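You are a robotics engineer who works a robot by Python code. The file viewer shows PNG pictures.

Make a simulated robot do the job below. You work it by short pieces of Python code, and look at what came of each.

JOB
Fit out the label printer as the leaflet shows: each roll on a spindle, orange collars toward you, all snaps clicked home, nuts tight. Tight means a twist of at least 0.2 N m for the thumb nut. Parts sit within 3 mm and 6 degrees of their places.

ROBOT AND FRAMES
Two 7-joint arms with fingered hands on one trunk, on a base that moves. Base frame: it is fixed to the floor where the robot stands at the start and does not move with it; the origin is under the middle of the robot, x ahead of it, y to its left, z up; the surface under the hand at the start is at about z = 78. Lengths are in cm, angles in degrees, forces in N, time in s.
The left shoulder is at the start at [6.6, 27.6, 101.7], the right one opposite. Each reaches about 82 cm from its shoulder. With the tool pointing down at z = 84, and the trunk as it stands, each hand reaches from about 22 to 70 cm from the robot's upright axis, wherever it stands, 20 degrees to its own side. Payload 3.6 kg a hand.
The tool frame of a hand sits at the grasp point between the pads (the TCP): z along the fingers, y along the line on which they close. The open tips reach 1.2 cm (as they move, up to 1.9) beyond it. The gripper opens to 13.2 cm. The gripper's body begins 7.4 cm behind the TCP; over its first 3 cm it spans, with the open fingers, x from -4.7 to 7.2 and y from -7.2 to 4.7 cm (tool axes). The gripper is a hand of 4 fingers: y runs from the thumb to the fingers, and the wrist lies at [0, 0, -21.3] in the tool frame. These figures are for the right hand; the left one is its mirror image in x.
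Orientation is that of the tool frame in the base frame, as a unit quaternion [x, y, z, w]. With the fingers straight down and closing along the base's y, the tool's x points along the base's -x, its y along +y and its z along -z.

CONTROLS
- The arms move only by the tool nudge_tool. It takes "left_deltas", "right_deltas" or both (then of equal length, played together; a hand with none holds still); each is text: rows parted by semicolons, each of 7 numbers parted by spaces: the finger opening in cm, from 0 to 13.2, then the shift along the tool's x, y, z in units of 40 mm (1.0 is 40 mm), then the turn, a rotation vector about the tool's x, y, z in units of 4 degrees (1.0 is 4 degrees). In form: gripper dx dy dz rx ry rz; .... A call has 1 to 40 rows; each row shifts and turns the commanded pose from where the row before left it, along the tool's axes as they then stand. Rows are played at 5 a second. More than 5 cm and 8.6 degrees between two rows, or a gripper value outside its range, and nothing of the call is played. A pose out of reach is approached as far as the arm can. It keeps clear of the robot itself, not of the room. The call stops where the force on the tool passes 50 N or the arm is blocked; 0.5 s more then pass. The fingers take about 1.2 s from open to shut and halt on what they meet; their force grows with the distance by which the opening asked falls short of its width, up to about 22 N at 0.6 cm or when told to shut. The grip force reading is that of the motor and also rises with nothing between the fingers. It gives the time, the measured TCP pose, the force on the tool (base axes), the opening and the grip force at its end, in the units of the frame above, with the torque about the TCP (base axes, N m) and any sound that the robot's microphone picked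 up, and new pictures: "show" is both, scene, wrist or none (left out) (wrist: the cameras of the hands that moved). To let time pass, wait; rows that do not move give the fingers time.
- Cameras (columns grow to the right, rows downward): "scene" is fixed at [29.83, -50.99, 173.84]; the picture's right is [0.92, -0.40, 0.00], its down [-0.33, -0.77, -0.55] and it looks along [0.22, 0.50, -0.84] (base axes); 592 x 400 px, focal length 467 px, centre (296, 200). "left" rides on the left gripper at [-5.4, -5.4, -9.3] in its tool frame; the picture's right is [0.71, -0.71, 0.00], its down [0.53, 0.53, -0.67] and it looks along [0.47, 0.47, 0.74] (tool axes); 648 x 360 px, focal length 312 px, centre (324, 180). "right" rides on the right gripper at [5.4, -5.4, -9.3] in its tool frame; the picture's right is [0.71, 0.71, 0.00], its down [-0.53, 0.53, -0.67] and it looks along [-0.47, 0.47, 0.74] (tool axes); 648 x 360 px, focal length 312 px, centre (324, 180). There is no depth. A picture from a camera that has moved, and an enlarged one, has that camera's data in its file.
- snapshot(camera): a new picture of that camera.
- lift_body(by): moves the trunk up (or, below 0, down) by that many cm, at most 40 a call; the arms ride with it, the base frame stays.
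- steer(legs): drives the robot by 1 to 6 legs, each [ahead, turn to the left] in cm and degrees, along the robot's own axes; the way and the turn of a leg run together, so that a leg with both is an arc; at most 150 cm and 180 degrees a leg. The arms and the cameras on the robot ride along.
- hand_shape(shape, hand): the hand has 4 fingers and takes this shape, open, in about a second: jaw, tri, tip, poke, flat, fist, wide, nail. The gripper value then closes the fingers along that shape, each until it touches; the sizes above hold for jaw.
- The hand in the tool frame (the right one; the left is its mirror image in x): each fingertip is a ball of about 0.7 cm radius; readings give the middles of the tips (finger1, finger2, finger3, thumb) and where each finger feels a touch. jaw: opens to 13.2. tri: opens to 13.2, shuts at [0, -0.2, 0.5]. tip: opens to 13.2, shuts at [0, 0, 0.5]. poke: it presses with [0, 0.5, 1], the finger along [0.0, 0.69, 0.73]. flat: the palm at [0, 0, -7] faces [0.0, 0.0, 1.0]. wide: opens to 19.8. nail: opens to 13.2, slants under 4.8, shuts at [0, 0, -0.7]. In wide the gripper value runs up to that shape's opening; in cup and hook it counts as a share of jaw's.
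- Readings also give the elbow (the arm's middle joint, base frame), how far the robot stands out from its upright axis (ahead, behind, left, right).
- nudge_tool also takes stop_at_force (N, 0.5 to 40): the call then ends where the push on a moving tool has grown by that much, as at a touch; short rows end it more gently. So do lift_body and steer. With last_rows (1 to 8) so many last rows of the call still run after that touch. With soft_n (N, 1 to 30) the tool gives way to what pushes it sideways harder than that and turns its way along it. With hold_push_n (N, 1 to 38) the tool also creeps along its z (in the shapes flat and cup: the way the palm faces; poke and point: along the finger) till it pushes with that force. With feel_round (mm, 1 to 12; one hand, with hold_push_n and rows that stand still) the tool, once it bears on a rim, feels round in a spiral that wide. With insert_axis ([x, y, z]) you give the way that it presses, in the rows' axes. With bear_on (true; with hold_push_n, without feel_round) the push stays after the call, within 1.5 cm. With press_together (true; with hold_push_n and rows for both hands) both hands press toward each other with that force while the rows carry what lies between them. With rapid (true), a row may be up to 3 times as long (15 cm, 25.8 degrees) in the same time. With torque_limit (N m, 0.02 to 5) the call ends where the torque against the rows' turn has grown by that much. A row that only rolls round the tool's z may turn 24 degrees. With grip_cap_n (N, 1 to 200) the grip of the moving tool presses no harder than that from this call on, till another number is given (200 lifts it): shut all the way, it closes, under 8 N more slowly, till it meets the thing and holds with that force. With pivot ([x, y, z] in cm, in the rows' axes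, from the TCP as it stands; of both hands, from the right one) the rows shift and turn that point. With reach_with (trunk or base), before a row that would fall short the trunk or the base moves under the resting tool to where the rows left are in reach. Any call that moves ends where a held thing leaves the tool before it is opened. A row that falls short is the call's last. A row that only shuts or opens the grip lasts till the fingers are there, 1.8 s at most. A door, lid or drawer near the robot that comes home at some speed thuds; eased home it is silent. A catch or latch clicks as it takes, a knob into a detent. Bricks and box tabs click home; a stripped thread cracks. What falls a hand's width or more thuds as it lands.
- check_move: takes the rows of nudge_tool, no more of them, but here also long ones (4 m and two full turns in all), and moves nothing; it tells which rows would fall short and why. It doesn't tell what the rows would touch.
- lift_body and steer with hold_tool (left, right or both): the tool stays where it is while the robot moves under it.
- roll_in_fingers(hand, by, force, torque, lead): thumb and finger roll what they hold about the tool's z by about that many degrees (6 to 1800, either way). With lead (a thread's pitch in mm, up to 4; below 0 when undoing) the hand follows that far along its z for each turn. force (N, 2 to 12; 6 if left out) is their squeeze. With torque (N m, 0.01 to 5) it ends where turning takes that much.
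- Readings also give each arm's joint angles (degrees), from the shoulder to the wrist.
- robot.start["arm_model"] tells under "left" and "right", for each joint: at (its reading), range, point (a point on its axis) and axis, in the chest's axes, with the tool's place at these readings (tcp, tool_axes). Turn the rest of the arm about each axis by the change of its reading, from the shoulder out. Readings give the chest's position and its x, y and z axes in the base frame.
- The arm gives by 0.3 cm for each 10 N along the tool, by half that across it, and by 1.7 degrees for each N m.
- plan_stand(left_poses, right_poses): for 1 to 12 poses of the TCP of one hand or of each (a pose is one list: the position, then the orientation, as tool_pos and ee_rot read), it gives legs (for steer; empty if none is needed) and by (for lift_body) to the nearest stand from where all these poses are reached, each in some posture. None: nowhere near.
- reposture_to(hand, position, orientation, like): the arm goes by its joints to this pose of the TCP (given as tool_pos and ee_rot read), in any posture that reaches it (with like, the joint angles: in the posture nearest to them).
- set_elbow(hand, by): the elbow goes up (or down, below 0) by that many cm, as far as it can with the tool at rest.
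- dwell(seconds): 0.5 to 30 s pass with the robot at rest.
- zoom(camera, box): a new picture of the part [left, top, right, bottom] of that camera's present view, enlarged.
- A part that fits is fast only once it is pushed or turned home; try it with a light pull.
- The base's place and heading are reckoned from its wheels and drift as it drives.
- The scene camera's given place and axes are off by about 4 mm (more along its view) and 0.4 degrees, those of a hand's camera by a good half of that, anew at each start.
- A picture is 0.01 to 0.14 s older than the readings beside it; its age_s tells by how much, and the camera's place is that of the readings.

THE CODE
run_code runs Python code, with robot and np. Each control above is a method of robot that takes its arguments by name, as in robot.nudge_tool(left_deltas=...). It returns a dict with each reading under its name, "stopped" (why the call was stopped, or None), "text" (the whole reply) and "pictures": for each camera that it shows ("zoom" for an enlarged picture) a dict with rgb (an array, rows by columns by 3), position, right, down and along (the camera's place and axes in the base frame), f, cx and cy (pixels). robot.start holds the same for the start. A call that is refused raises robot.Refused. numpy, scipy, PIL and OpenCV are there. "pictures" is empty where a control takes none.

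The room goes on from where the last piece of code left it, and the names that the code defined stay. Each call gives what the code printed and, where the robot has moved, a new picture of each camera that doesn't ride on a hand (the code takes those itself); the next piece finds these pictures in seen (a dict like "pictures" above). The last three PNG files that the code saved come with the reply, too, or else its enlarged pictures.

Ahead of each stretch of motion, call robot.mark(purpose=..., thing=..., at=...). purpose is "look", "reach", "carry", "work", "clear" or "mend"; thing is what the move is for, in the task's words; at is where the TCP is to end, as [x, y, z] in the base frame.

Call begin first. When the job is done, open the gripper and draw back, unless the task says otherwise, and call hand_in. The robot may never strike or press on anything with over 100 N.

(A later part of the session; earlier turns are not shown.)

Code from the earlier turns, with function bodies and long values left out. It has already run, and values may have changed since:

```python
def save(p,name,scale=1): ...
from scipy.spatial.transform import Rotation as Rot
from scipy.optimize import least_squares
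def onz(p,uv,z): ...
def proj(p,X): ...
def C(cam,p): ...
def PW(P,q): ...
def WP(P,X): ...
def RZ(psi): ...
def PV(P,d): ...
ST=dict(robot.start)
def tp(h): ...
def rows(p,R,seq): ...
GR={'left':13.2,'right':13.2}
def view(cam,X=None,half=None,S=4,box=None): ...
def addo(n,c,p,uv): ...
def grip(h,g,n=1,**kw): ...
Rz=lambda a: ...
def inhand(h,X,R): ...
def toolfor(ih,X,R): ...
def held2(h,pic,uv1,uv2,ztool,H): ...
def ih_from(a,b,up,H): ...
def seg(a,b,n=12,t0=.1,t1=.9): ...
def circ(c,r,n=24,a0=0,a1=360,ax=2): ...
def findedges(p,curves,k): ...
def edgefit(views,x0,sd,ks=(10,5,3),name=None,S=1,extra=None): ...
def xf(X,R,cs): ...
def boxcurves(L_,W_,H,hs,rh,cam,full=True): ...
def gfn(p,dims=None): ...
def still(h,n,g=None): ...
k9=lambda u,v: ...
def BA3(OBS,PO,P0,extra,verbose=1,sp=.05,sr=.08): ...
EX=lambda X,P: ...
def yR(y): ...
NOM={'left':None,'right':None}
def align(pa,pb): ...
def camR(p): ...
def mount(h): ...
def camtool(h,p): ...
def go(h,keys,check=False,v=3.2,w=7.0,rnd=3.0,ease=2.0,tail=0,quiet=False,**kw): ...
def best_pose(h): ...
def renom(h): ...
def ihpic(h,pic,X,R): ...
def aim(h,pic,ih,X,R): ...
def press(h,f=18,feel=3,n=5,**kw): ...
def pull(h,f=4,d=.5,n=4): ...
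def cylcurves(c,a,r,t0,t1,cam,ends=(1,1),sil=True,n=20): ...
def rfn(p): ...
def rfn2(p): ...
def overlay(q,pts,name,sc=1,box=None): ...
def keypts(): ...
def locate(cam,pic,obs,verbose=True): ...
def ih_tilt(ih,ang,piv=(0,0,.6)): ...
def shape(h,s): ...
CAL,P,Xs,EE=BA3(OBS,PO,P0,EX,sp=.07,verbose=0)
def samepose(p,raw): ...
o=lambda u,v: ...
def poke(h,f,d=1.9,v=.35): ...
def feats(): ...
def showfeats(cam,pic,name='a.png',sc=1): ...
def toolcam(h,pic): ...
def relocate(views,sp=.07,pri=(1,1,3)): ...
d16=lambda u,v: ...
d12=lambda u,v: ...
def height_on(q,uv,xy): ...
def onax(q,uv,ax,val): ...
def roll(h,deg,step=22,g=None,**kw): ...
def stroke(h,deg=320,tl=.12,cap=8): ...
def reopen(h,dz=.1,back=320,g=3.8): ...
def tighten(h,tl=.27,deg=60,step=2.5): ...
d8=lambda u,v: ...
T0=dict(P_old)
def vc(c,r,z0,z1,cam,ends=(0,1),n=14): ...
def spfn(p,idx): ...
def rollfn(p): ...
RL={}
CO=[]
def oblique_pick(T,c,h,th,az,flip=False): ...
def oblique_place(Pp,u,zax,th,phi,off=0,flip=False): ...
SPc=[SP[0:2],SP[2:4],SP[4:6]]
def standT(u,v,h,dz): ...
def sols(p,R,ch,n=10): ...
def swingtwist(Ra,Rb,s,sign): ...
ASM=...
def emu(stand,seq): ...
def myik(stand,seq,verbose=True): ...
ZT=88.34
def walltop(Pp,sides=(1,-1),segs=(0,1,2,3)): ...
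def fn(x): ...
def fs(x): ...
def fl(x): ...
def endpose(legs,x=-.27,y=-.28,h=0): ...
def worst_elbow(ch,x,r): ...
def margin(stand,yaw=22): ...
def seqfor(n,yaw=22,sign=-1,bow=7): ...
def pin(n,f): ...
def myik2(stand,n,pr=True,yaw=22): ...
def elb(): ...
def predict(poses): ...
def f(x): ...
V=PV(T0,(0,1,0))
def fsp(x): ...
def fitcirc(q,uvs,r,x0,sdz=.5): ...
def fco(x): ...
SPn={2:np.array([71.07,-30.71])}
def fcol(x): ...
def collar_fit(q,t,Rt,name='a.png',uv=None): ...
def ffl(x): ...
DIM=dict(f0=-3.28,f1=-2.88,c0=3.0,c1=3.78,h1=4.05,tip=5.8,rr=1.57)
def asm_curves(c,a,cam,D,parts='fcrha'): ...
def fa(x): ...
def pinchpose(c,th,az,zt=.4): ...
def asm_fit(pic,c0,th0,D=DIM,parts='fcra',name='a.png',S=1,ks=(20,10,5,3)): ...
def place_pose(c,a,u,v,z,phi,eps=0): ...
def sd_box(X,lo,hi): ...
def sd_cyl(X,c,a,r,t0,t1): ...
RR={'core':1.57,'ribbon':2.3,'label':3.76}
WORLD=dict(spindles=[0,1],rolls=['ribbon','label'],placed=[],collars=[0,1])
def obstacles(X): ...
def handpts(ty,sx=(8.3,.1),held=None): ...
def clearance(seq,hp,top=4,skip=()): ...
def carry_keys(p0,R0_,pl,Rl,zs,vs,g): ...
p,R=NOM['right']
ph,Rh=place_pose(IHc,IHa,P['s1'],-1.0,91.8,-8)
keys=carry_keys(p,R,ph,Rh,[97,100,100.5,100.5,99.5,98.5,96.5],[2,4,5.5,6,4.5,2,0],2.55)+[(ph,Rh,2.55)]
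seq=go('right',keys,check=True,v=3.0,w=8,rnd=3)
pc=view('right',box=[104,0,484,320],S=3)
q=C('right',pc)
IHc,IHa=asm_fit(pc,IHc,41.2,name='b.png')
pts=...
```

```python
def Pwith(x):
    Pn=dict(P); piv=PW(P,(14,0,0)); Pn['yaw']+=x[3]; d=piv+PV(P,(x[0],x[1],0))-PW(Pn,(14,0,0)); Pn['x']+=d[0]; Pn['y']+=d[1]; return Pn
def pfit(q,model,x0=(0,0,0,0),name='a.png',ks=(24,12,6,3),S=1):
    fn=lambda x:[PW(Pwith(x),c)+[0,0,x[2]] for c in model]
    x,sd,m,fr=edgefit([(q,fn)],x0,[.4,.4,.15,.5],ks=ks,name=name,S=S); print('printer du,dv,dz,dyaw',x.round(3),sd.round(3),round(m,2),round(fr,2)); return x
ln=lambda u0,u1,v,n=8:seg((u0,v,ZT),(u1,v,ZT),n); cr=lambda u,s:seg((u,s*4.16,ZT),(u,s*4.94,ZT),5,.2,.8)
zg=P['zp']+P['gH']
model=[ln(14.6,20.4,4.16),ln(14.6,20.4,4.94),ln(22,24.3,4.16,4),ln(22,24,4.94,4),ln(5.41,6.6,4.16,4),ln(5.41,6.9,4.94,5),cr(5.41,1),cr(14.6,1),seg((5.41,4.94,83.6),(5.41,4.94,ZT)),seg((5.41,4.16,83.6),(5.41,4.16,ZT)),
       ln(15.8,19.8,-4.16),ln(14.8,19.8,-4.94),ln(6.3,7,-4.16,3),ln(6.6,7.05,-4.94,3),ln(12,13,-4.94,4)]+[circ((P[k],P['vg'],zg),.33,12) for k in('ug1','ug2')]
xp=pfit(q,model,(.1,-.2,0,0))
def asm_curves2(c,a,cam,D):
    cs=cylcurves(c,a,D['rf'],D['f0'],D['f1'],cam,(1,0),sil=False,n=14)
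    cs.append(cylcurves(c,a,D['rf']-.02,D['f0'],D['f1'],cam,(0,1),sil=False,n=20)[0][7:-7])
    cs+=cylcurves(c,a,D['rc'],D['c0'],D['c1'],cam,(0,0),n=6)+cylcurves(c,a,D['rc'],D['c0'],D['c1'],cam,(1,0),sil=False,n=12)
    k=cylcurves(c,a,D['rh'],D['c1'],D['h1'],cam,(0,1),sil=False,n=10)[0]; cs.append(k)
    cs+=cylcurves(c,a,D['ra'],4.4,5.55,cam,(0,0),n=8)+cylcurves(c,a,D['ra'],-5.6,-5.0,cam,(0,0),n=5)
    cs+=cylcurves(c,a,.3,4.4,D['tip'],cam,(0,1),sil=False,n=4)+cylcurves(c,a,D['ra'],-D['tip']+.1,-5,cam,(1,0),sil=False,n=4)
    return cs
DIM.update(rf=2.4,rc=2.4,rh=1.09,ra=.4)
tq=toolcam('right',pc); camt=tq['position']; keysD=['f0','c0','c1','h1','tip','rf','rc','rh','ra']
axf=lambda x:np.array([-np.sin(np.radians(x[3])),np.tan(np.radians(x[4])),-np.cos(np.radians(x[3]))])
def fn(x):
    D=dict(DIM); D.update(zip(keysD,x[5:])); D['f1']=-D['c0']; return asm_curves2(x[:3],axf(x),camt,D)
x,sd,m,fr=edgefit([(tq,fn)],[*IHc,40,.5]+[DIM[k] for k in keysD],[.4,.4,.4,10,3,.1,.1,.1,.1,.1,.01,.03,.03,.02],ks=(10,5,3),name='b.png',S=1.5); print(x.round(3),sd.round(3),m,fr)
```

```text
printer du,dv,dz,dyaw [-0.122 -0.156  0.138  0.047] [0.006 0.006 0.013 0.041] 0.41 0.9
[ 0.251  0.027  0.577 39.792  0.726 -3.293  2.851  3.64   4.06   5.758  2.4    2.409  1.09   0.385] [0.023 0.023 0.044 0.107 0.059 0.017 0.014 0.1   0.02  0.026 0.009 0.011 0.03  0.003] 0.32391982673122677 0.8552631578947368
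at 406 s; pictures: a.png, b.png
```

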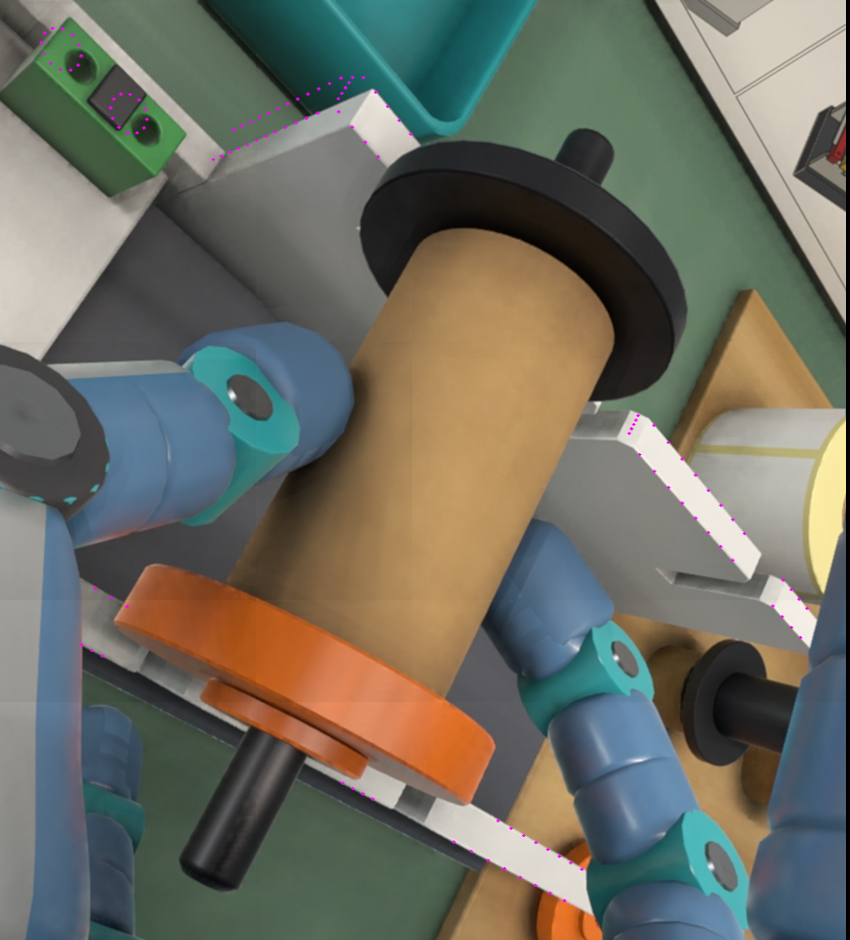

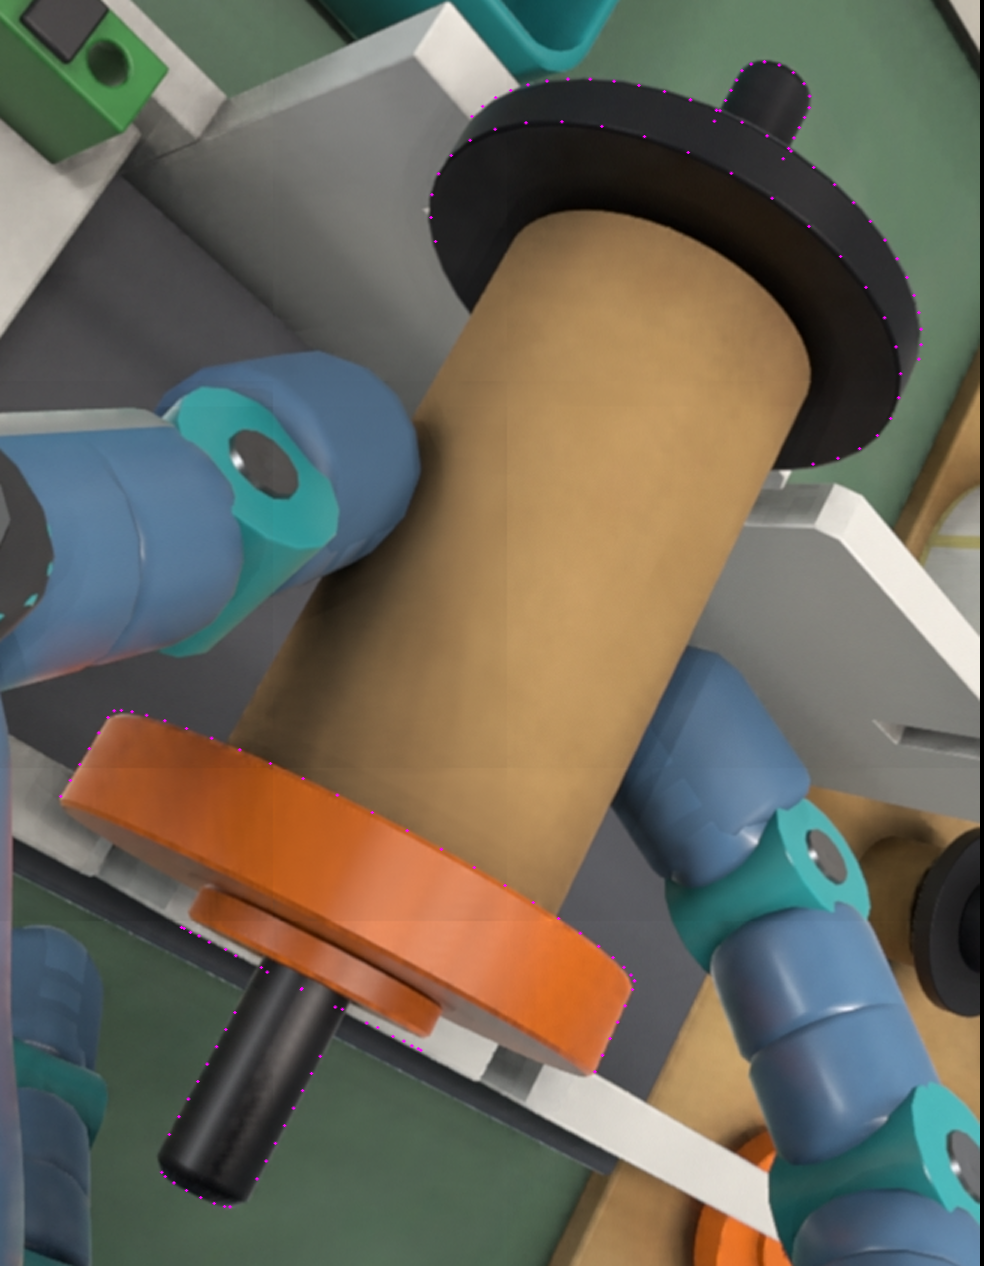

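```python
def ppick(q,obs,sc=1):
    M=np.array([o[0] for o in obs],float); uv=np.array([o[1] for o in obs],float)/sc
    s=least_squares(lambda x:np.r_[(proj(q,PW(Pwith(x),M)+[0,0,x[2]])-uv).ravel()/2,x/[1,1,.2,.6]],np.zeros(4),loss='soft_l1'); print('picked',s.x.round(3),s.fun[:-4].round(1)); return s.x
x0=ppick(q,[((5.41,4.94,ZT),(731,107)),((5.41,4.16,ZT),(703,146)),((P['ug1'],P['vg'],zg),(380,79)),((P['ug2'],P['vg'],zg),(459,156)),((P['ug1'],-P['vg'],zg),(84,469)),((14.6,4.94,ZT),(1058,500))],1.2)
xp=pfit(q,model+[circ((P['ug1'],-P['vg'],zg),.33,12)],x0,ks=(6,4,3),S=1.3)
DIM.update(f0=-3.28,f1=-2.85,c0=2.85,c1=3.64,h1=3.95,tip=5.76,ra=.39)
def asm_fit2(pic,c0,th0,sk0=0,name='b.png',S=1,ks=(8,4,3),drop=()):
    tq=toolcam('right',pic); camt=tq['position']
    fn=lambda x:[c for i,c in enumerate(asm_curves2(x[:3],axf(x),camt,DIM)) if i not in drop]
    x,sd,m,fr=edgefit([(tq,fn)],[*c0,th0,sk0],[.4,.4,.4,10,3],ks=ks,name=name,S=S); a=axf(x); a/=np.linalg.norm(a); print('in hand',x.round(3),sd.round(3),round(m,2),round(fr,2)); return x[:3],a
IHc,IHa=asm_fit2(pc,x[:3],x[3],x[4],ks=(4,3))
def report(pic,xp,c,a):
    t,Rt=camtool('right',pic); Pn=Pwith(xp); Cw=t+Rt.apply(c); Aw=Rt.apply(a); f=lambda s:WP(Pn,Cw+Aw*s)-[0,0,xp[2]]
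    print('centre',f(0).round(2),'near wall pt',f(4.55).round(2),'far wall pt',f(-4.55).round(2),'hub faces v %.2f %.2f'%(f(3.95)[1],f(-3.95)[1])); return f(0)
report(pc,xp,IHc,IHa); print(camtool('right',pc)[0],NOM['right'][0],tp('right')[0])
```

```text
picked [ 0.269 -0.109  0.091  0.123] [-0.6 -0.6 -0.4  0.8 -0.   0.4 -0.2 -0.5  0.5 -0.5  1.4  0.6]
printer du,dv,dz,dyaw [ 0.253 -0.156  0.135  0.09 ] [0.006 0.005 0.012 0.039] 0.66 0.74
in hand [ 0.258  0.016  0.552 39.567  0.627] [0.004 0.004 0.008 0.088 0.055] 0.59 0.84
centre [ 7.55 -0.82 91.78] near wall pt [ 7.57 -5.37 91.93] far wall pt [ 7.53  3.73 91.62] hub faces v -4.77 3.13
[50.182  6.753 92.082] [50.189  6.765 91.898] [50.19  6.8  91.94]
at 406 s; pictures: a.png, b.png
```

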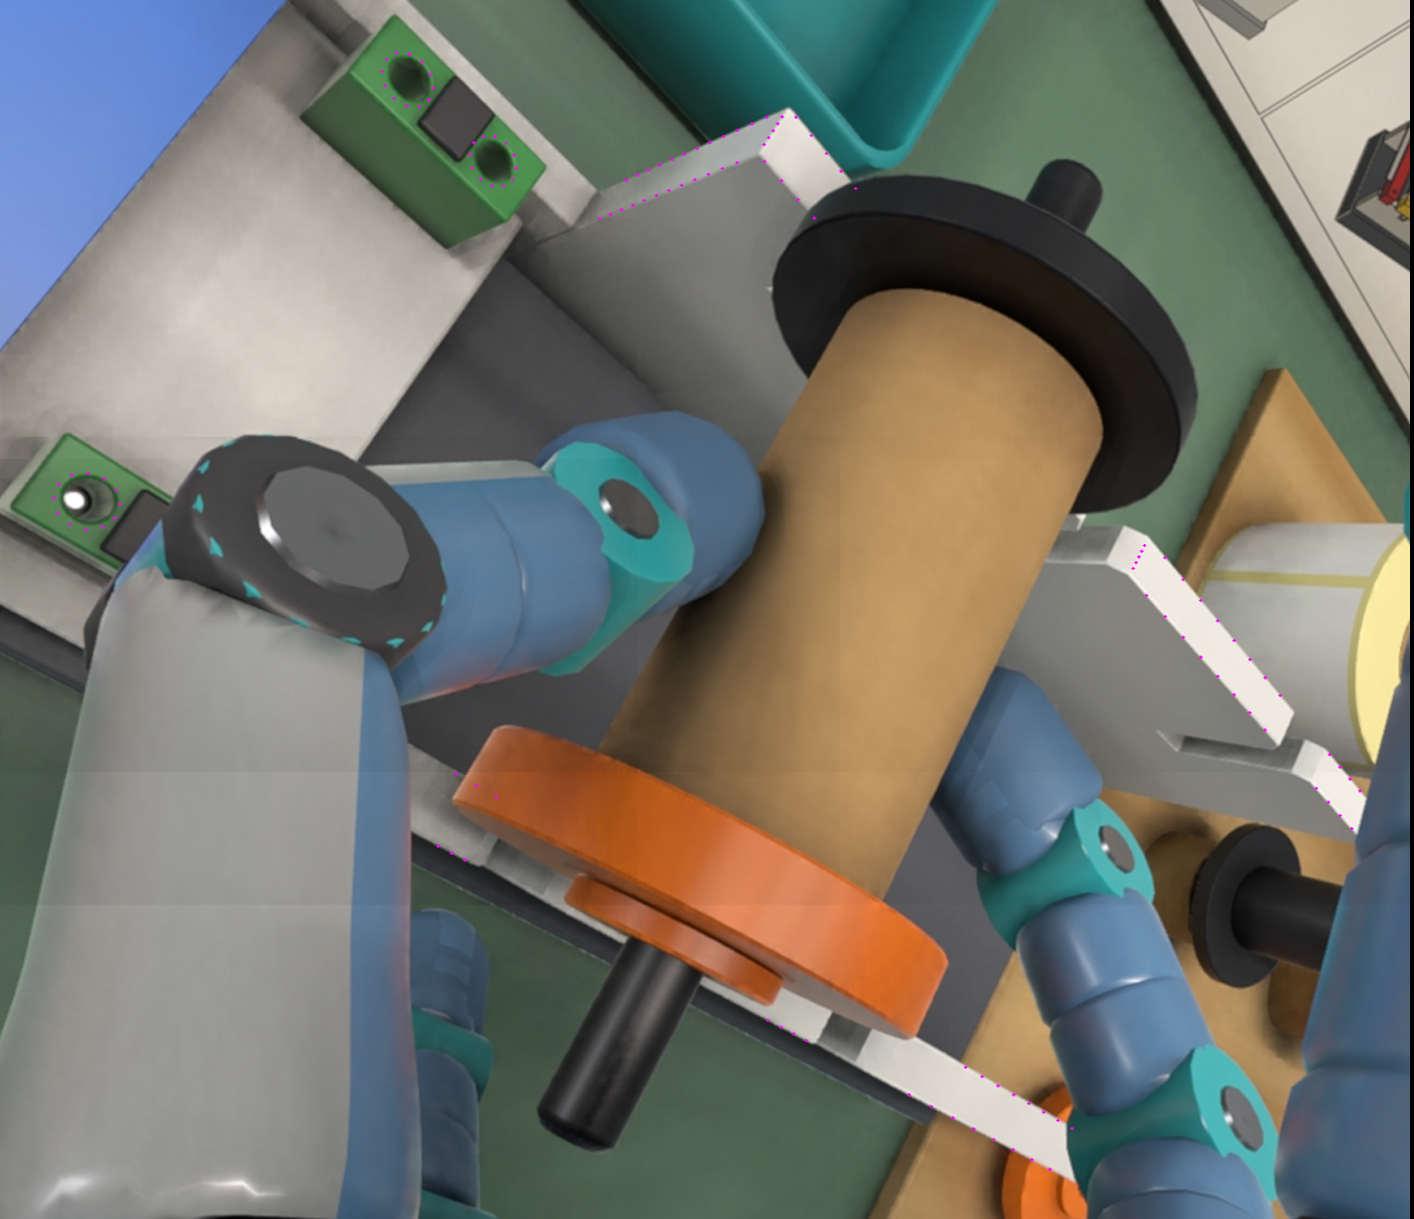

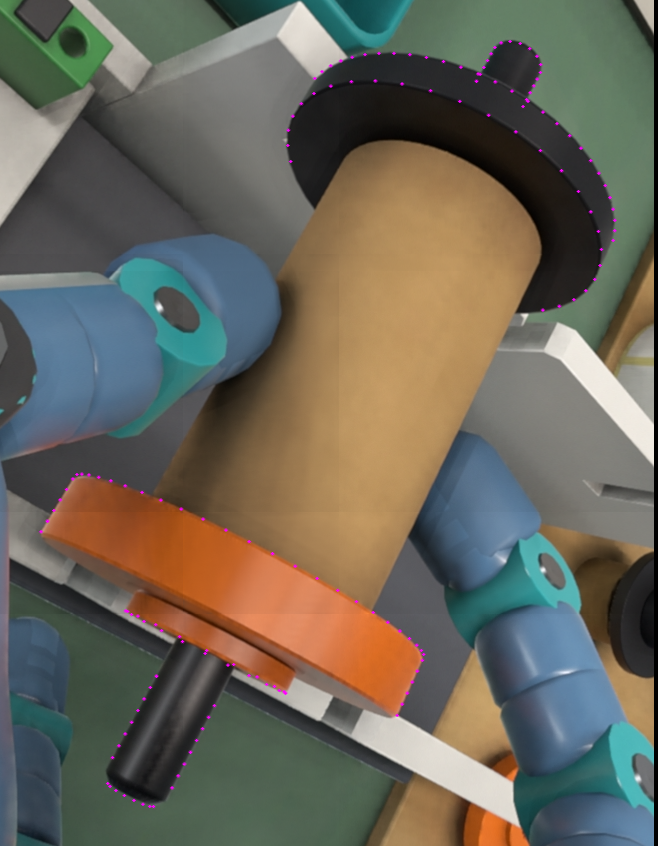

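```python
def aim_slot(pic,xp,c,a,u,v,z,phi,eps):
    """command pose so that the held assembly gets to (u,v,z) of the printer as seen in pic"""
    global P
    t,Rt=camtool('right',pic); keep=P; P=Pwith(xp)
    try: pt,Rn=place_pose(c,a,u,v,z+xp[2],phi,eps)
    finally: P=keep
    return pt+(NOM['right'][0]-t),Rn
k1=aim_slot(pc,xp,IHc,IHa,P['s1'],0.0,91.3,-8,6.5); k2=aim_slot(pc,xp,IHc,IHa,P['s1'],0.03,90.1,-8,6.5)
for z in(90.1,88.5,87.2,86.9): clearance([place_pose(IHc,IHa,P['s1'],.03,z,-8,6.5)],handpts(2.0,(7.72,.48),(IHc,IHa,1.57)),5)
go('right',[(*k1,2.55),(*k2,2.55)],v=.9,w=2.5,rnd=.5); print(ST['right_fingertips'])
pc=view('right',box=[104,0,484,320],S=3); q=C('right',pc)
IHc,IHa=asm_fit2(pc,IHc,39.6,.6,ks=(6,4,3))
pts=np.vstack([PW(Pwith(xp),c)+[0,0,xp[2]] for c in model]); overlay(q,pts[((pts-q['position'])@q['along'])>1],'a.png',1.2)
```

```text
clearances [((0.1, 0), ('wall-1', '-x')), ((0.3, 0), ('wall-1', 'held')), ((0.99, 0), ('wall+1', 'held')), ((2.83, 0), ('low-1', '-x')), ((3.06, 0), ('wall-1', 'thumb'))]
  clearances [((0.1, 0), ('wall-1', '-x')), ((0.3, 0), ('wall-1', 'held')), ((0.86, 0), ('wall+1', 'held')), ((1.99, 0), ('plate', 'held')), ((2.14, 0), ('base', '-x'))]
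  clearances [((0.1, 0), ('wall-1', '-x')), ((0.3, 0), ('wall-1', 'held')), ((0.68, 0), ('wall+1', 'held')), ((0.85, 0), ('base', '-x')), ((1.15, 0), ('plate', 'thumb'))]
  clearances [((0.1, 0), ('wall-1', '-x')), ((0.3, 0), ('wall-1', 'held')), ((0.55, 0), ('base', '-x')), ((0.67, 0), ('wall+1', 'held')), ((0.87, 0), ('plate', 'thumb'))]
t 407.8 stop None | pos [51.23  6.84 90.27] uv [ 8.058 -0.561] yaw -152.07 z [ 0.688  0.145 -0.711] F [0.6, 0.2, -0.2] T [0.01, 0.0, 0.0] gap 2.89 gf 4.8
   > right_touch: [-, [-0.1, 1.45, 0.37], -, [-0.01, -1.51, 0.49]]
   > right joints allow a turn about the tool's z of: [360.0, -40.0]
   err [ 0.136 -0.03   0.044] [-0.04  -0.078 -0.075] rows 6 q [98.5, 11.1, -108.4, 112.1, 49.0, -88.3, -138.7]
[[7.88, 0.05, 0.17], [-0.05, 1.96, 0.44], [-7.93, -0.01, 0.14], [-0.03, -1.98, 0.42]]
in hand [ 0.252  0.034  0.599 39.766  1.393] [0.004 0.004 0.008 0.08  0.053] 0.55 0.84
at 408 s; pictures: scene, b.png, a.png
```

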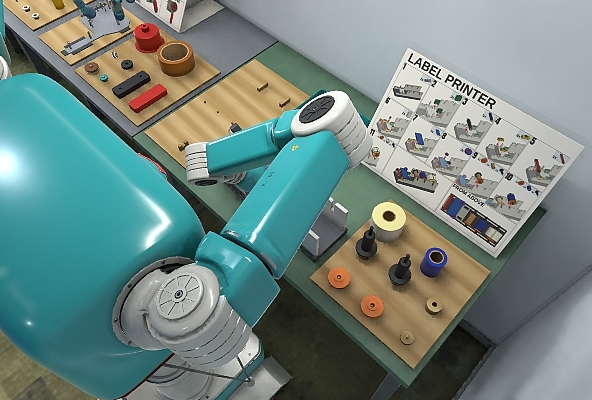

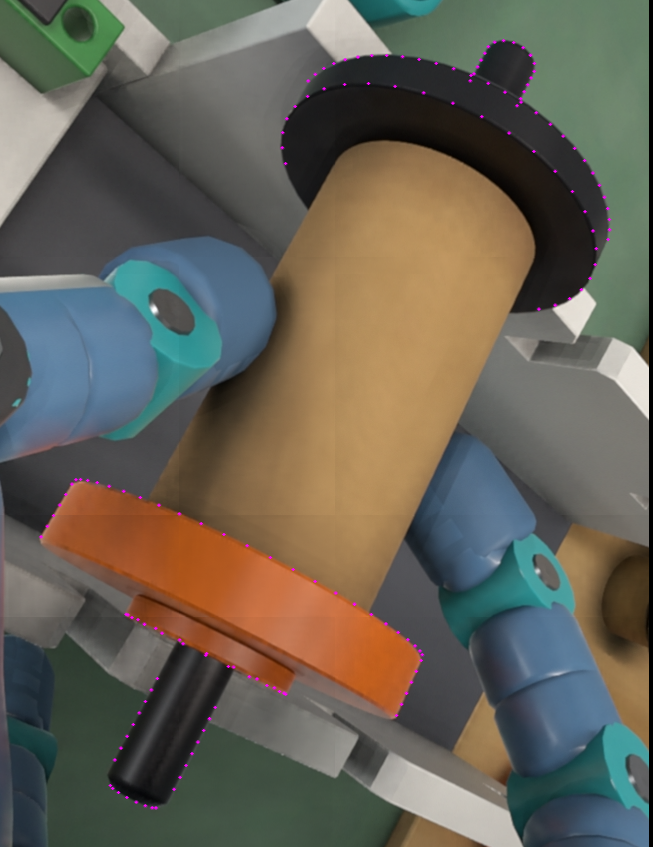

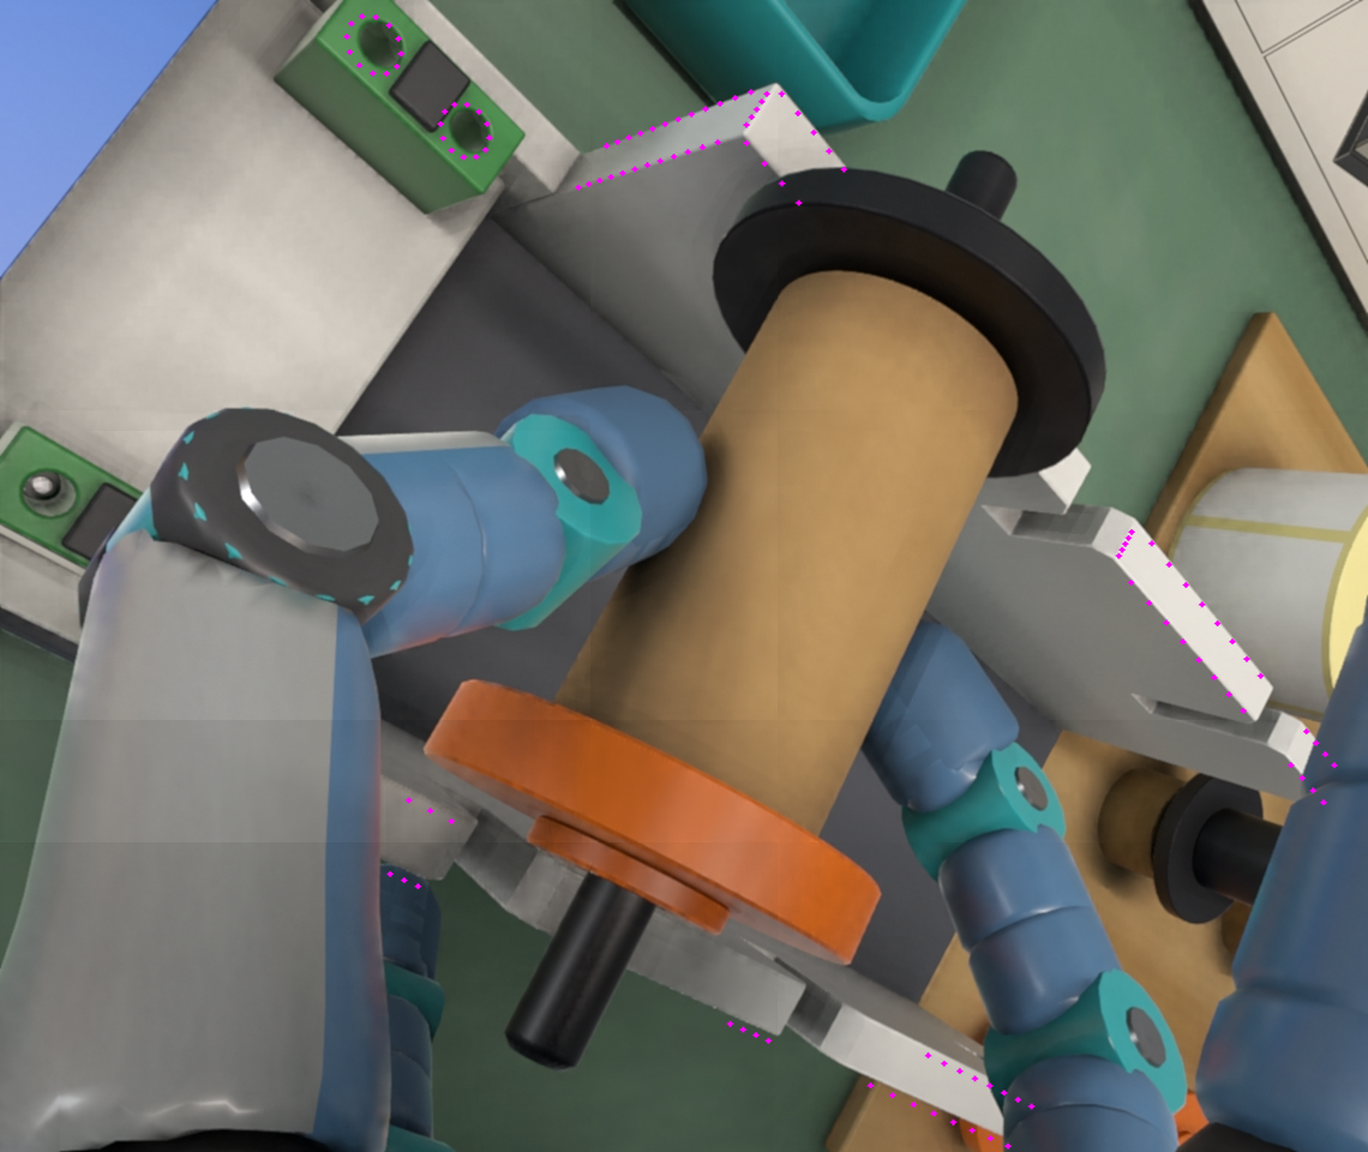

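```python
x0=ppick(q,[((5.41,4.94,ZT),(777,84)),((5.41,4.16,ZT),(743,136)),((P['ug1'],P['vg'],zg),(380,44)),((P['ug2'],P['vg'],zg),(470,131)),((14.6,4.94,ZT),(1132,526)),((7.05,-4.94,ZT),(442,878)),((7.05,-4.16,ZT),(478,811)),((13.06,-4.94,ZT),(783,1035)),((13.06,-4.16,ZT),(807,982))],1.2)
model2=[ln(14.6,20.4,4.16),ln(14.6,20.4,4.94),ln(5.41,6.3,4.16,4),ln(5.41,6.7,4.94,5),cr(5.41,1),cr(14.6,1),seg((5.41,4.94,83.6),(5.41,4.94,ZT)),seg((5.41,4.16,83.6),(5.41,4.16,ZT)),
       ln(14.8,18,-4.16),ln(14.8,18.5,-4.94),ln(6.3,7,-4.16,4),ln(6.6,7.05,-4.94,3),ln(10.6,13,-4.94,8),ln(11.8,13,-4.16,5)]+[circ((P[k],P['vg'],zg),.28,12) for k in('ug1','ug2')]
xp=pfit(q,model2,x0,ks=(6,4,3),S=1.3)
report(pc,xp,IHc,IHa); print(camtool('right',pc)[0],NOM['right'][0],tp('right')[0])
```

```text
picked [ 0.372  0.012 -0.004  0.393] [-0.2 -0.   0.2 -0.4  0.9  1.5  0.8  0.2  1.5 -3.6 -3.2 -0.3 -2.5  2.1 -0.4 -1.5  0.7  0.1]
printer du,dv,dz,dyaw [ 0.307 -0.058  0.051  0.145] [0.005 0.004 0.01  0.038] 0.49 0.95
centre [ 7.88  0.08 90.05] near wall pt [ 7.86 -4.45 90.55] far wall pt [ 7.9   4.6  89.55] hub faces v -3.85 4.00
[51.219  6.775 90.346] [51.129  6.829 90.277] [51.23  6.84 90.27]
at 408 s; pictures: a.png
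```

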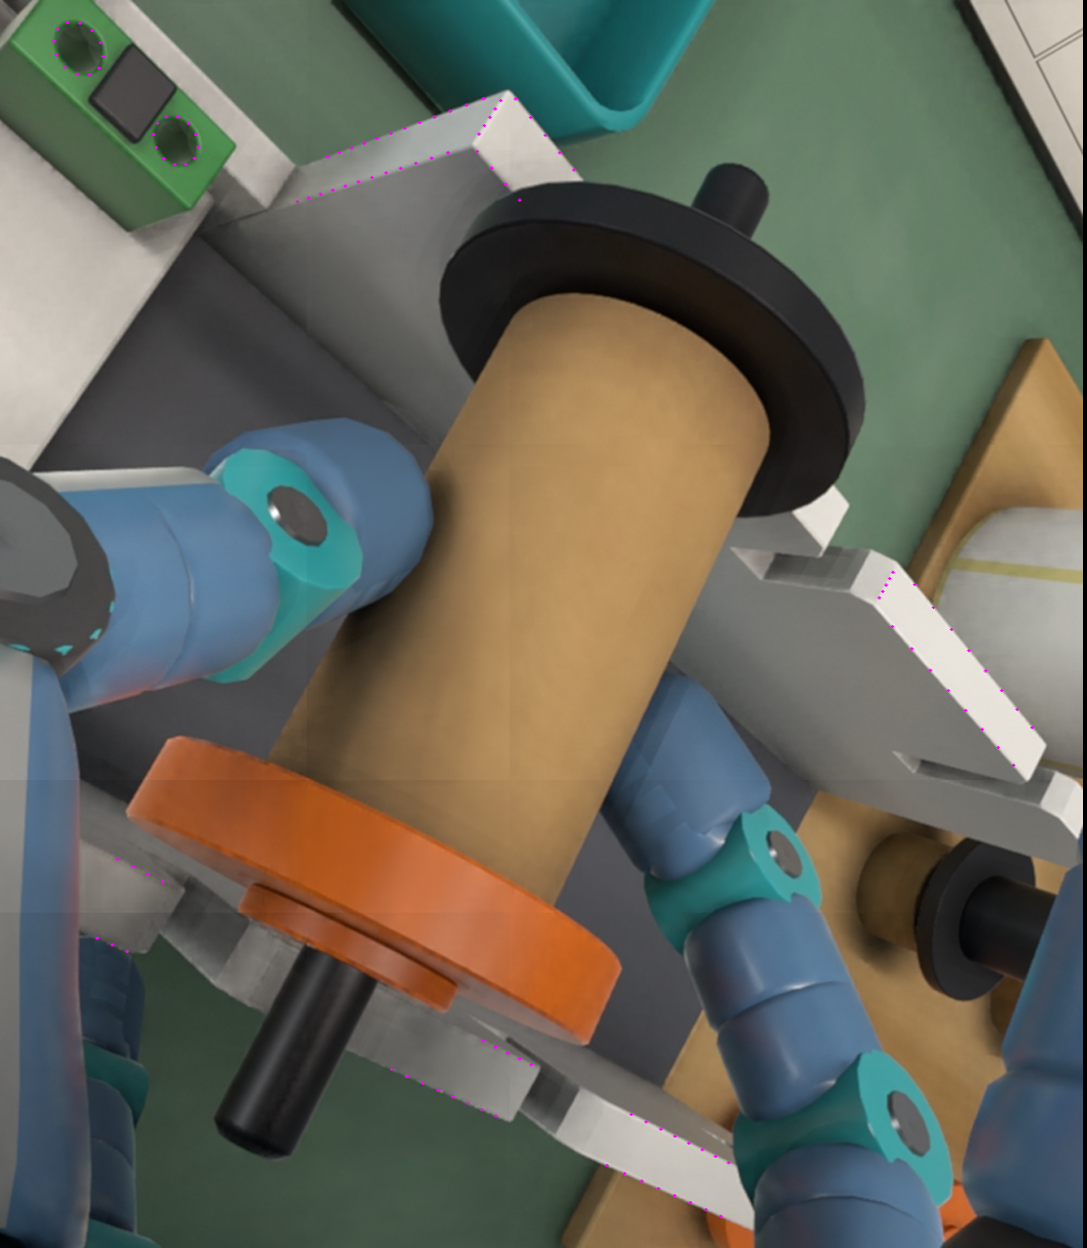

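```python
p,R=NOM['right']; Up=PV(P,(1,0,0)); Vp=PV(P,(0,1,0)); d=-.06*Up-.05*Vp
r=go('right',[(p+d+[0,0,-.5],R,2.55),(p+d+[0,0,-3.15],R,2.55)],v=.5,ease=1,rnd=0,stop_at_force=3); print(ST['right_fingertips'])
pc=view('right',box=[104,0,484,320],S=3); q=C('right',pc)
IHc,IHa=asm_fit2(pc,IHc,42,1,ks=(16,8,4,3)); report(pc,xp,IHc,IHa); save(pc,'a.png')
```

```text
t 409.7 stop None | pos [51.1   6.89 87.19] uv [ 7.965 -0.665] yaw -152.13 z [ 0.69   0.142 -0.71 ] F [0.7, 0.0, 0.1] T [0.0, -0.02, 0.04] gap 2.66 gf 4.9
   > right_touch: [-, [0.07, 1.5, 0.42], -, [0.04, -1.49, 0.57]]
   > right joints allow a turn about the tool's z of: [300.0, -40.0]
   err [0.058 0.05  0.046] [ 0.008 -0.084 -0.142] rows 8 q [95.3, 8.4, -111.5, 108.5, 46.0, -87.0, -137.4]
[[7.88, 0.05, 0.17], [0.01, 1.91, 0.42], [-7.93, -0.01, 0.14], [-0.01, -1.99, 0.5]]
in hand [ 0.28  -0.011  0.603 44.149  0.51 ] [0.004 0.004 0.006 0.096 0.06 ] 0.37 0.8
centre [ 7.65  0.08 86.87] near wall pt [ 7.6  -4.46 87.01] far wall pt [ 7.7   4.63 86.72] hub faces v -3.86 4.03
at 410 s; pictures: scene, b.png, a.png
```

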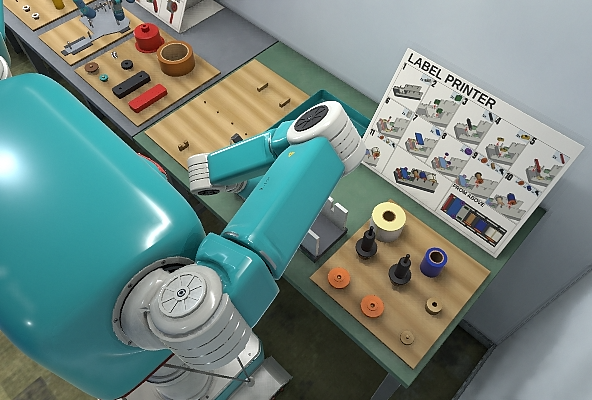

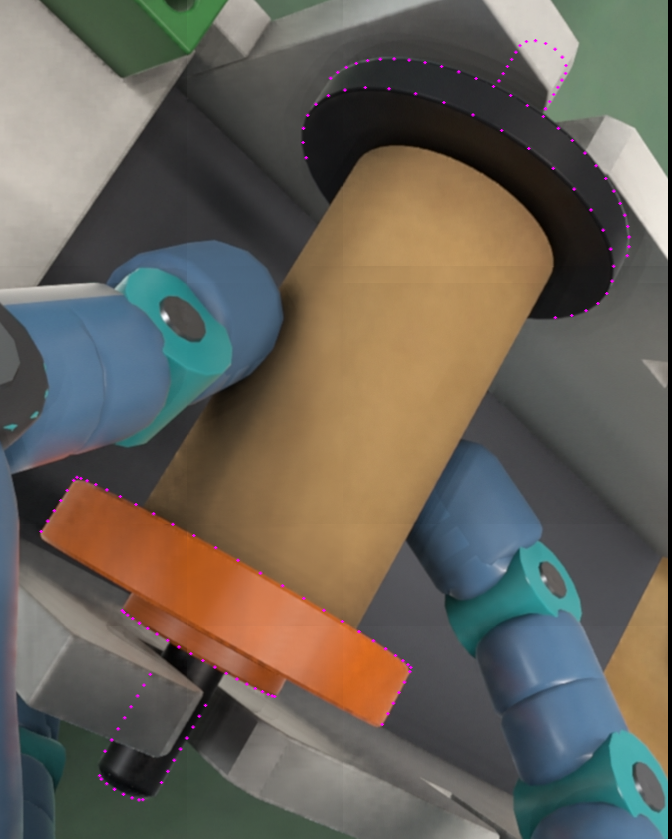

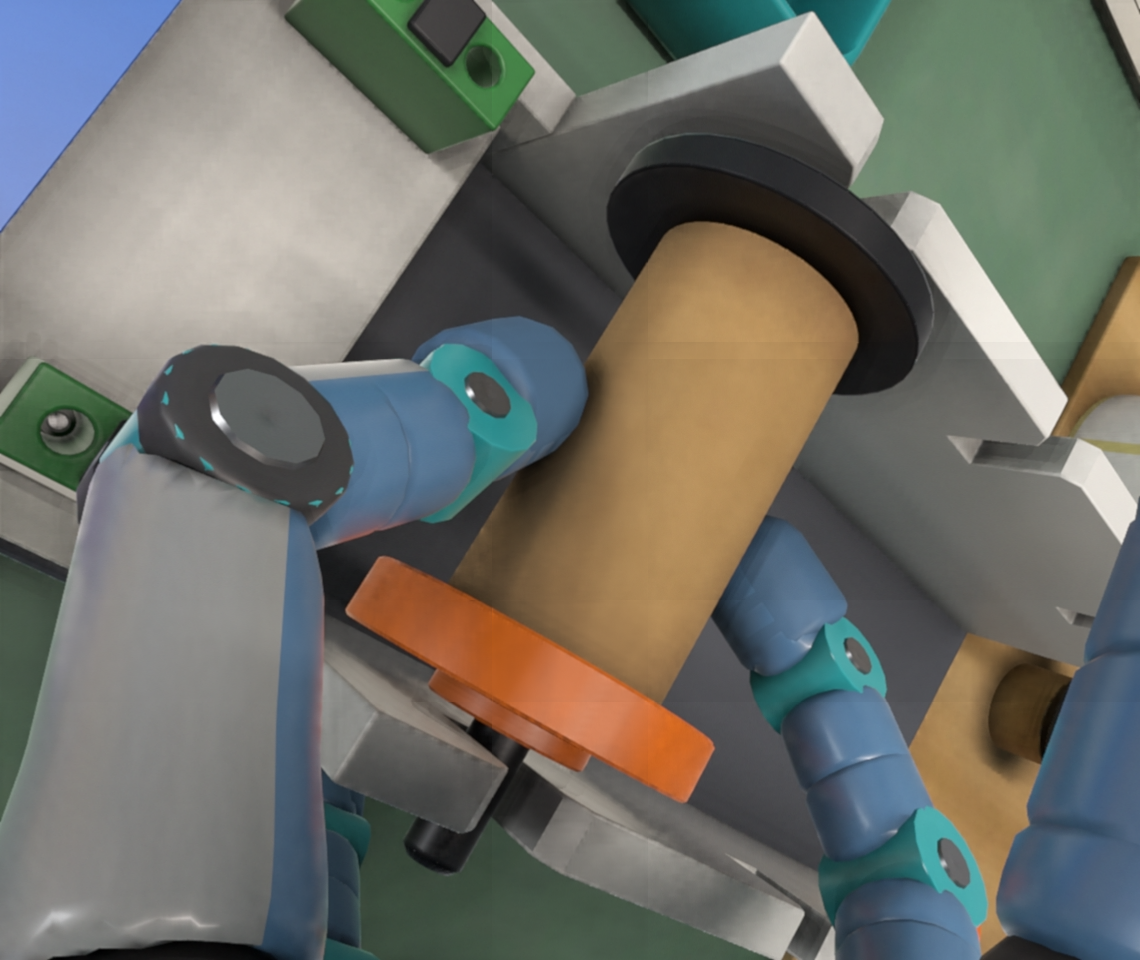

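```python
p,R=NOM['right']; rb=RL['ribbon'][:2]+[.25,.1]
WORLD['placed']=['core']
end=np.r_[rb,93.5]
def unwind(p0,R0_,p1,R1,zs,vs,g):
    N=len(zs)-1; ks=[]
    for i,(z,dv) in enumerate(zip(zs,vs)):
        t=i/N; x=p0+(p1-p0)*t+V*dv; x[2]=z; ks.append((x,swingtwist(R0_,R1,t,1)[0],g))
    return ks
keys=[(p+[0,0,4.5]-.4*Vp,R,5.0)]+unwind(p,R,end,RZ(22),[97,99,100,100,99,97,93.5],[-.5,2,3.5,3.5,3,1.5,0],5.0)
print(swingtwist(R,RZ(22),1,1)[1]); GR['right']=5.0
seq=go('right',keys,check=True,v=3.4,w=8.2,rnd=3); GR['right']=2.55
clearance(seq,handpts(2.6,(9.36,-.74)),6); predict([k[:2] for k in keys])
```

```text
181.40208339616635
28 rows: every row is in reach
  clearances [((0.2, 0), ('placed core', 'thumb')), ((0.84, 0), ('placed core', '+y')), ((1.43, 0), ('plate', 'thumb')), ((1.78, 0), ('wall-1', '+y')), ((2.02, 0), ('wall-1', 'thumb')), ((2.07, 1), ('placed core', '-x'))]
    [ 100.   12. -107.  114.   50.  -89. -139.] e 0.00 elbow [ 26.7  -5.9 123.6] worst 33.8
    [ 105.   16. -102.  118.   56.  -91. -141.] e 0.01 elbow [ 27.9  -6.1 127.5] worst 33.1
    [  99.   35.  -96.  121.   58.  -85. -128.] e 0.00 elbow [ 38.3  -5.9 127.4] worst 40.8
    [  93.   48.  -89.  118.   64.  -79. -116.] e 0.00 elbow [ 46.1  -8.  126.4] worst 47.1
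    [  88.   58.  -84.  113.   72.  -76. -103.] e 0.00 elbow [ 51.2 -10.6 125.4] worst 51.7
    [ 83.  64. -81. 105.  80. -75. -89.] e 0.00 elbow [ 54.3 -12.8 124.4] worst 54.5
    [ 79.  68. -80.  96.  88. -75. -74.] e 0.00 elbow [ 56.1 -14.4 123.3] worst 56.2
    [ 74.  67. -81.  82.  95. -76. -60.] e 0.00 elbow [ 56.5 -14.7 121.5] worst 56.4
at 410 s; pictures: scene
```

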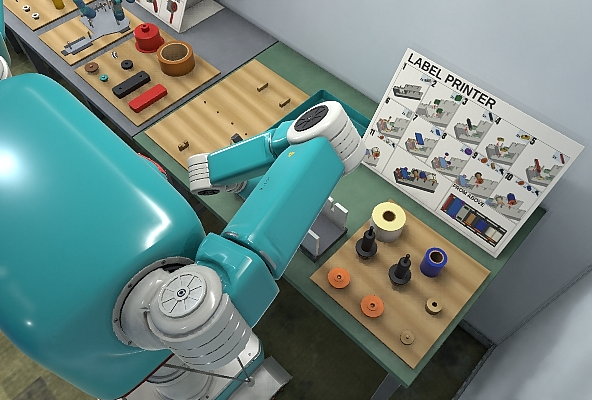

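```python
robot.mark(purpose='clear',thing='spindle with cardboard core',at=(p+[0,0,4.5]).tolist())
grip('right',5.2,2,grip_cap_n=200)
pc=view('right',box=[104,0,484,320],S=3); q=C('right',pc)
c_,a_=asm_fit2(pc,IHc+[-.1,0,.15],46,.5,ks=(12,6,4,3),drop=(8,9,11)); report(pc,xp,c_,a_)
```

```text
t 411.3 stop None | pos [51.09  6.89 87.22] uv [ 7.961 -0.675] yaw -152.16 z [ 0.688  0.142 -0.711] F [0.2, -0.8, -0.2] T [-0.01, -0.03, 0.0] gap 5.13 gf 0.0
   > left_mean force: [-0.01, -0.16, 0.1]
   > right_mean force: [-0.08, 0.1, 0.0]
   > right joints allow a turn about the tool's z of: [300.0, -40.0]
   tips [[9.61, 0.02, -0.85], [-0.02, 3.35, 0.48], [-9.66, -0.01, -0.93], [0.01, -3.27, 0.62]]
in hand [ 0.155 -0.001  0.768 46.406  0.632] [0.004 0.004 0.006 0.105 0.065] 0.39 0.8
centre [ 7.69  0.1  86.7 ] near wall pt [ 7.68 -4.45 86.67] far wall pt [ 7.7   4.65 86.74] hub faces v -3.85 4.05
at 411 s; pictures: scene, b.png
```

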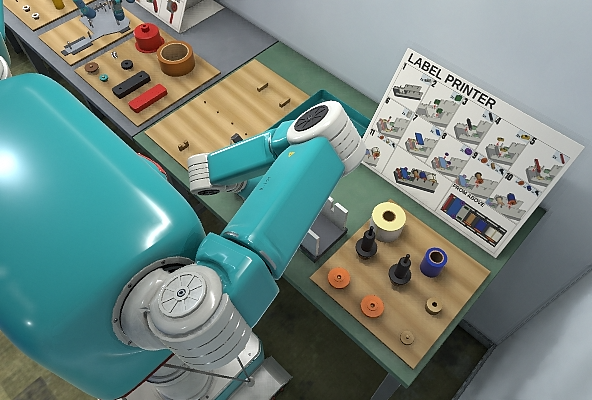

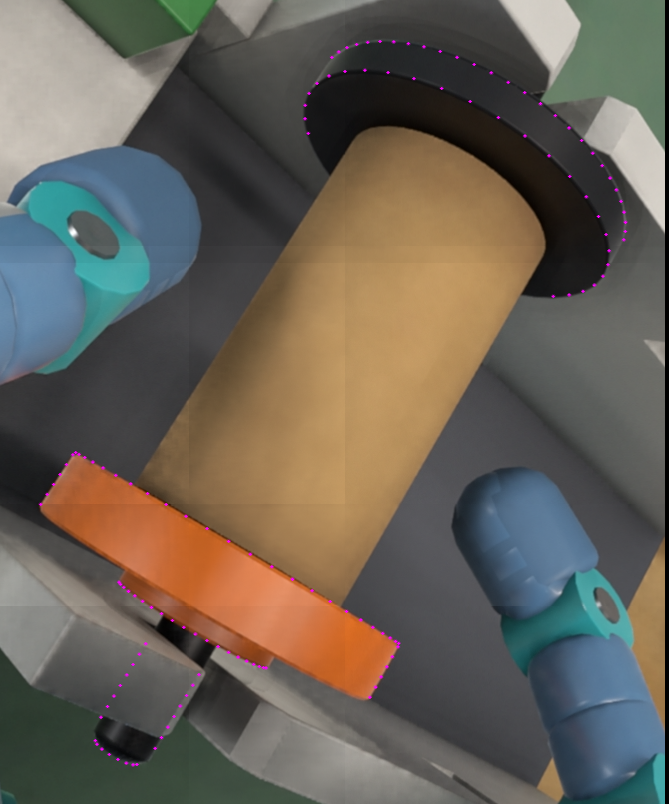

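```python
robot.mark(purpose='reach',thing='blue ribbon roll',at=[*map(float,rb),84.0])
p,R=NOM['right']
keys=[(p+[0,0,4.5]-.4*Vp,R,5.2)]+unwind(p,R,end,RZ(22),[97,99,100,100,99,97,93.5],[-.5,2,3.5,3.5,3,1.5,0],5.2)
go('right',keys,v=3.4,w=8.2,rnd=3); print('elbow',elb())
shape('right','jaw')
pc=view('right',box=[164,0,484,220],S=3); save(pc,'a.png')
```

```text
t 417.4 stop None | pos [ 75.86 -22.65  93.36] uv [44.369 11.999] yaw 22.15 z [ 0.    -0.002 -1.   ] F [-0.4, 0.3, -0.4] T [-0.02, -0.02, -0.01] gap 5.13 gf 0.0
   > right joints allow a turn about the tool's z of: [230.0, -110.0]
   err [ 0.061  0.137 -0.062] [-0.159 -0.025  0.136] rows 28 q [73.3, 67.1, -79.0, 82.8, 93.9, -77.1, -59.7]
elbow [ 56.5 -14.5 121.1]
jaw 13.19 [[7.41, -0.09, 0.55], [-0.01, 7.17, 0.61], [-7.36, 0.03, 0.46], [-0.01, -7.17, 0.62]]
at 418 s; pictures: scene, a.png
```

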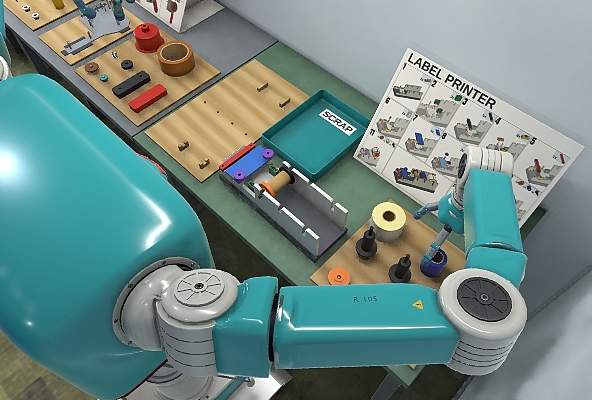

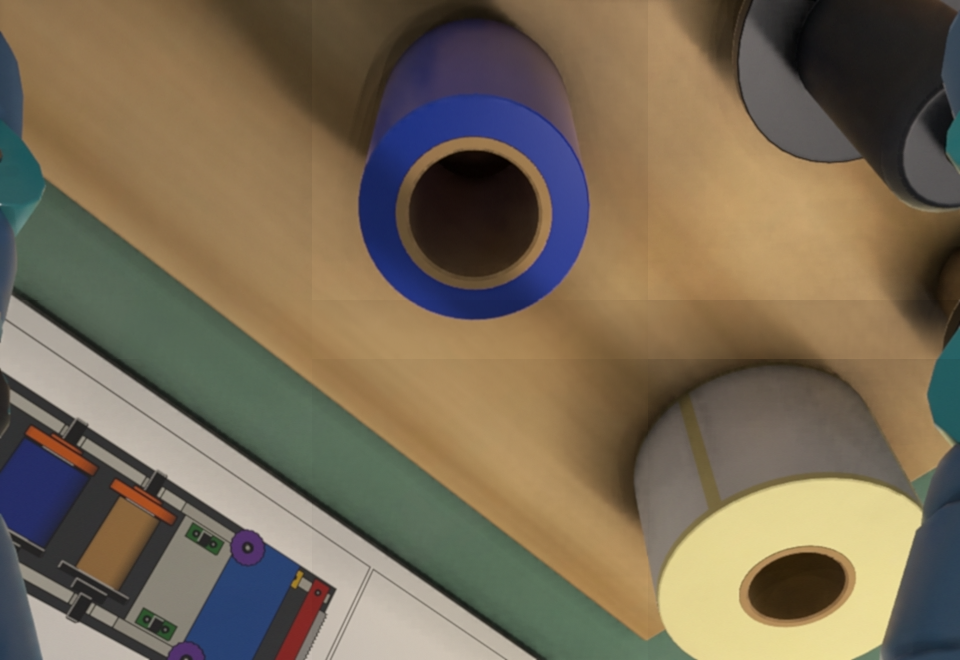

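```python
q=C('right',pc); c0=onz(q,(474,213),84.5); t,Rt=camtool('right',pc)
def f(x): return [circ(x[:3],x[3],40),circ(x[:3],1.57,30)]
x,sd,m,fr=edgefit([(q,f)],[c0[0],c0[1],84.5,2.3],[1,1,.07,.05],ks=(6,4,3),name='a.png',S=2); print(x,sd,m,fr,t,NOM['right'][0])
lab0=onz(q,(797,586),84.5); print('label',lab0)
tg=NOM['right'][0][:2]+(x[:2]-t[:2]); print(tg); RL['ribbon'][:2]=tg
assert np.linalg.norm(tg-rb)<.6 and fr>.8
go('right',[(np.r_[tg,88.5],RZ(22),7.0),(np.r_[tg,84.0],RZ(22),5.8)],v=1.7,rnd=1)
grip('right',0,2,grip_cap_n=7); print('elbow',elb())
```

```text
[ 75.795 -22.854  84.502   2.308] [0.011 0.023 0.059 0.008] 0.46849688256417926 0.9714285714285714 [ 75.904 -22.804  93.519] [ 75.854 -22.799  93.481]
label [71.738 -9.829 84.5  ]
[ 75.746 -22.849]
t 420.4 stop None | pos [ 75.71 -22.96  83.91] uv [44.606 11.748] yaw 22.26 z [ 0.002 -0.002 -1.   ] F [-0.7, 0.2, -1.2] T [-0.02, 0.02, -0.01] gap 5.13 gf 0.0
   > right_touch: [[2.29, -0.1, 0.36], [-0.12, 2.14, 0.24], [-2.2, -0.1, 0.34], [0.12, -2.48, 0.46]]
   > right joints allow a turn about the tool's z of: [230.0, -110.0]
   err [ 0.006 -0.046 -0.023] [-0.087 -0.113  0.271] rows 8 q [66.6, 61.2, -82.9, 77.0, 90.3, -67.4, -60.8]
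t 421.9 stop None | pos [ 75.72 -22.98  83.91] uv [44.628 11.751] yaw 22.26 z [ 0.002 -0.002 -1.   ] F [-0.4, -0.8, -0.2] T [0.02, 0.0, 0.02] gap 4.02 gf 7.0
   > left_mean force: [-0.1, 0.06, -0.08]
   > right_mean force: [0.21, -0.12, -0.06]
   > right_touch: [[2.31, 0.13, 0.55], [-0.2, 2.26, 0.48], [-2.3, -0.05, 0.56], [0.13, -2.17, 0.52]]
   > right joints allow a turn about the tool's z of: [230.0, -110.0]
   tips [[2.69, -0.02, 0.58], [0.03, 2.75, 0.55], [-2.71, 0.0, 0.51], [-0.02, -2.71, 0.54]]
elbow [ 55.3 -13.9 116.4]
at 422 s; pictures: scene, a.png
```

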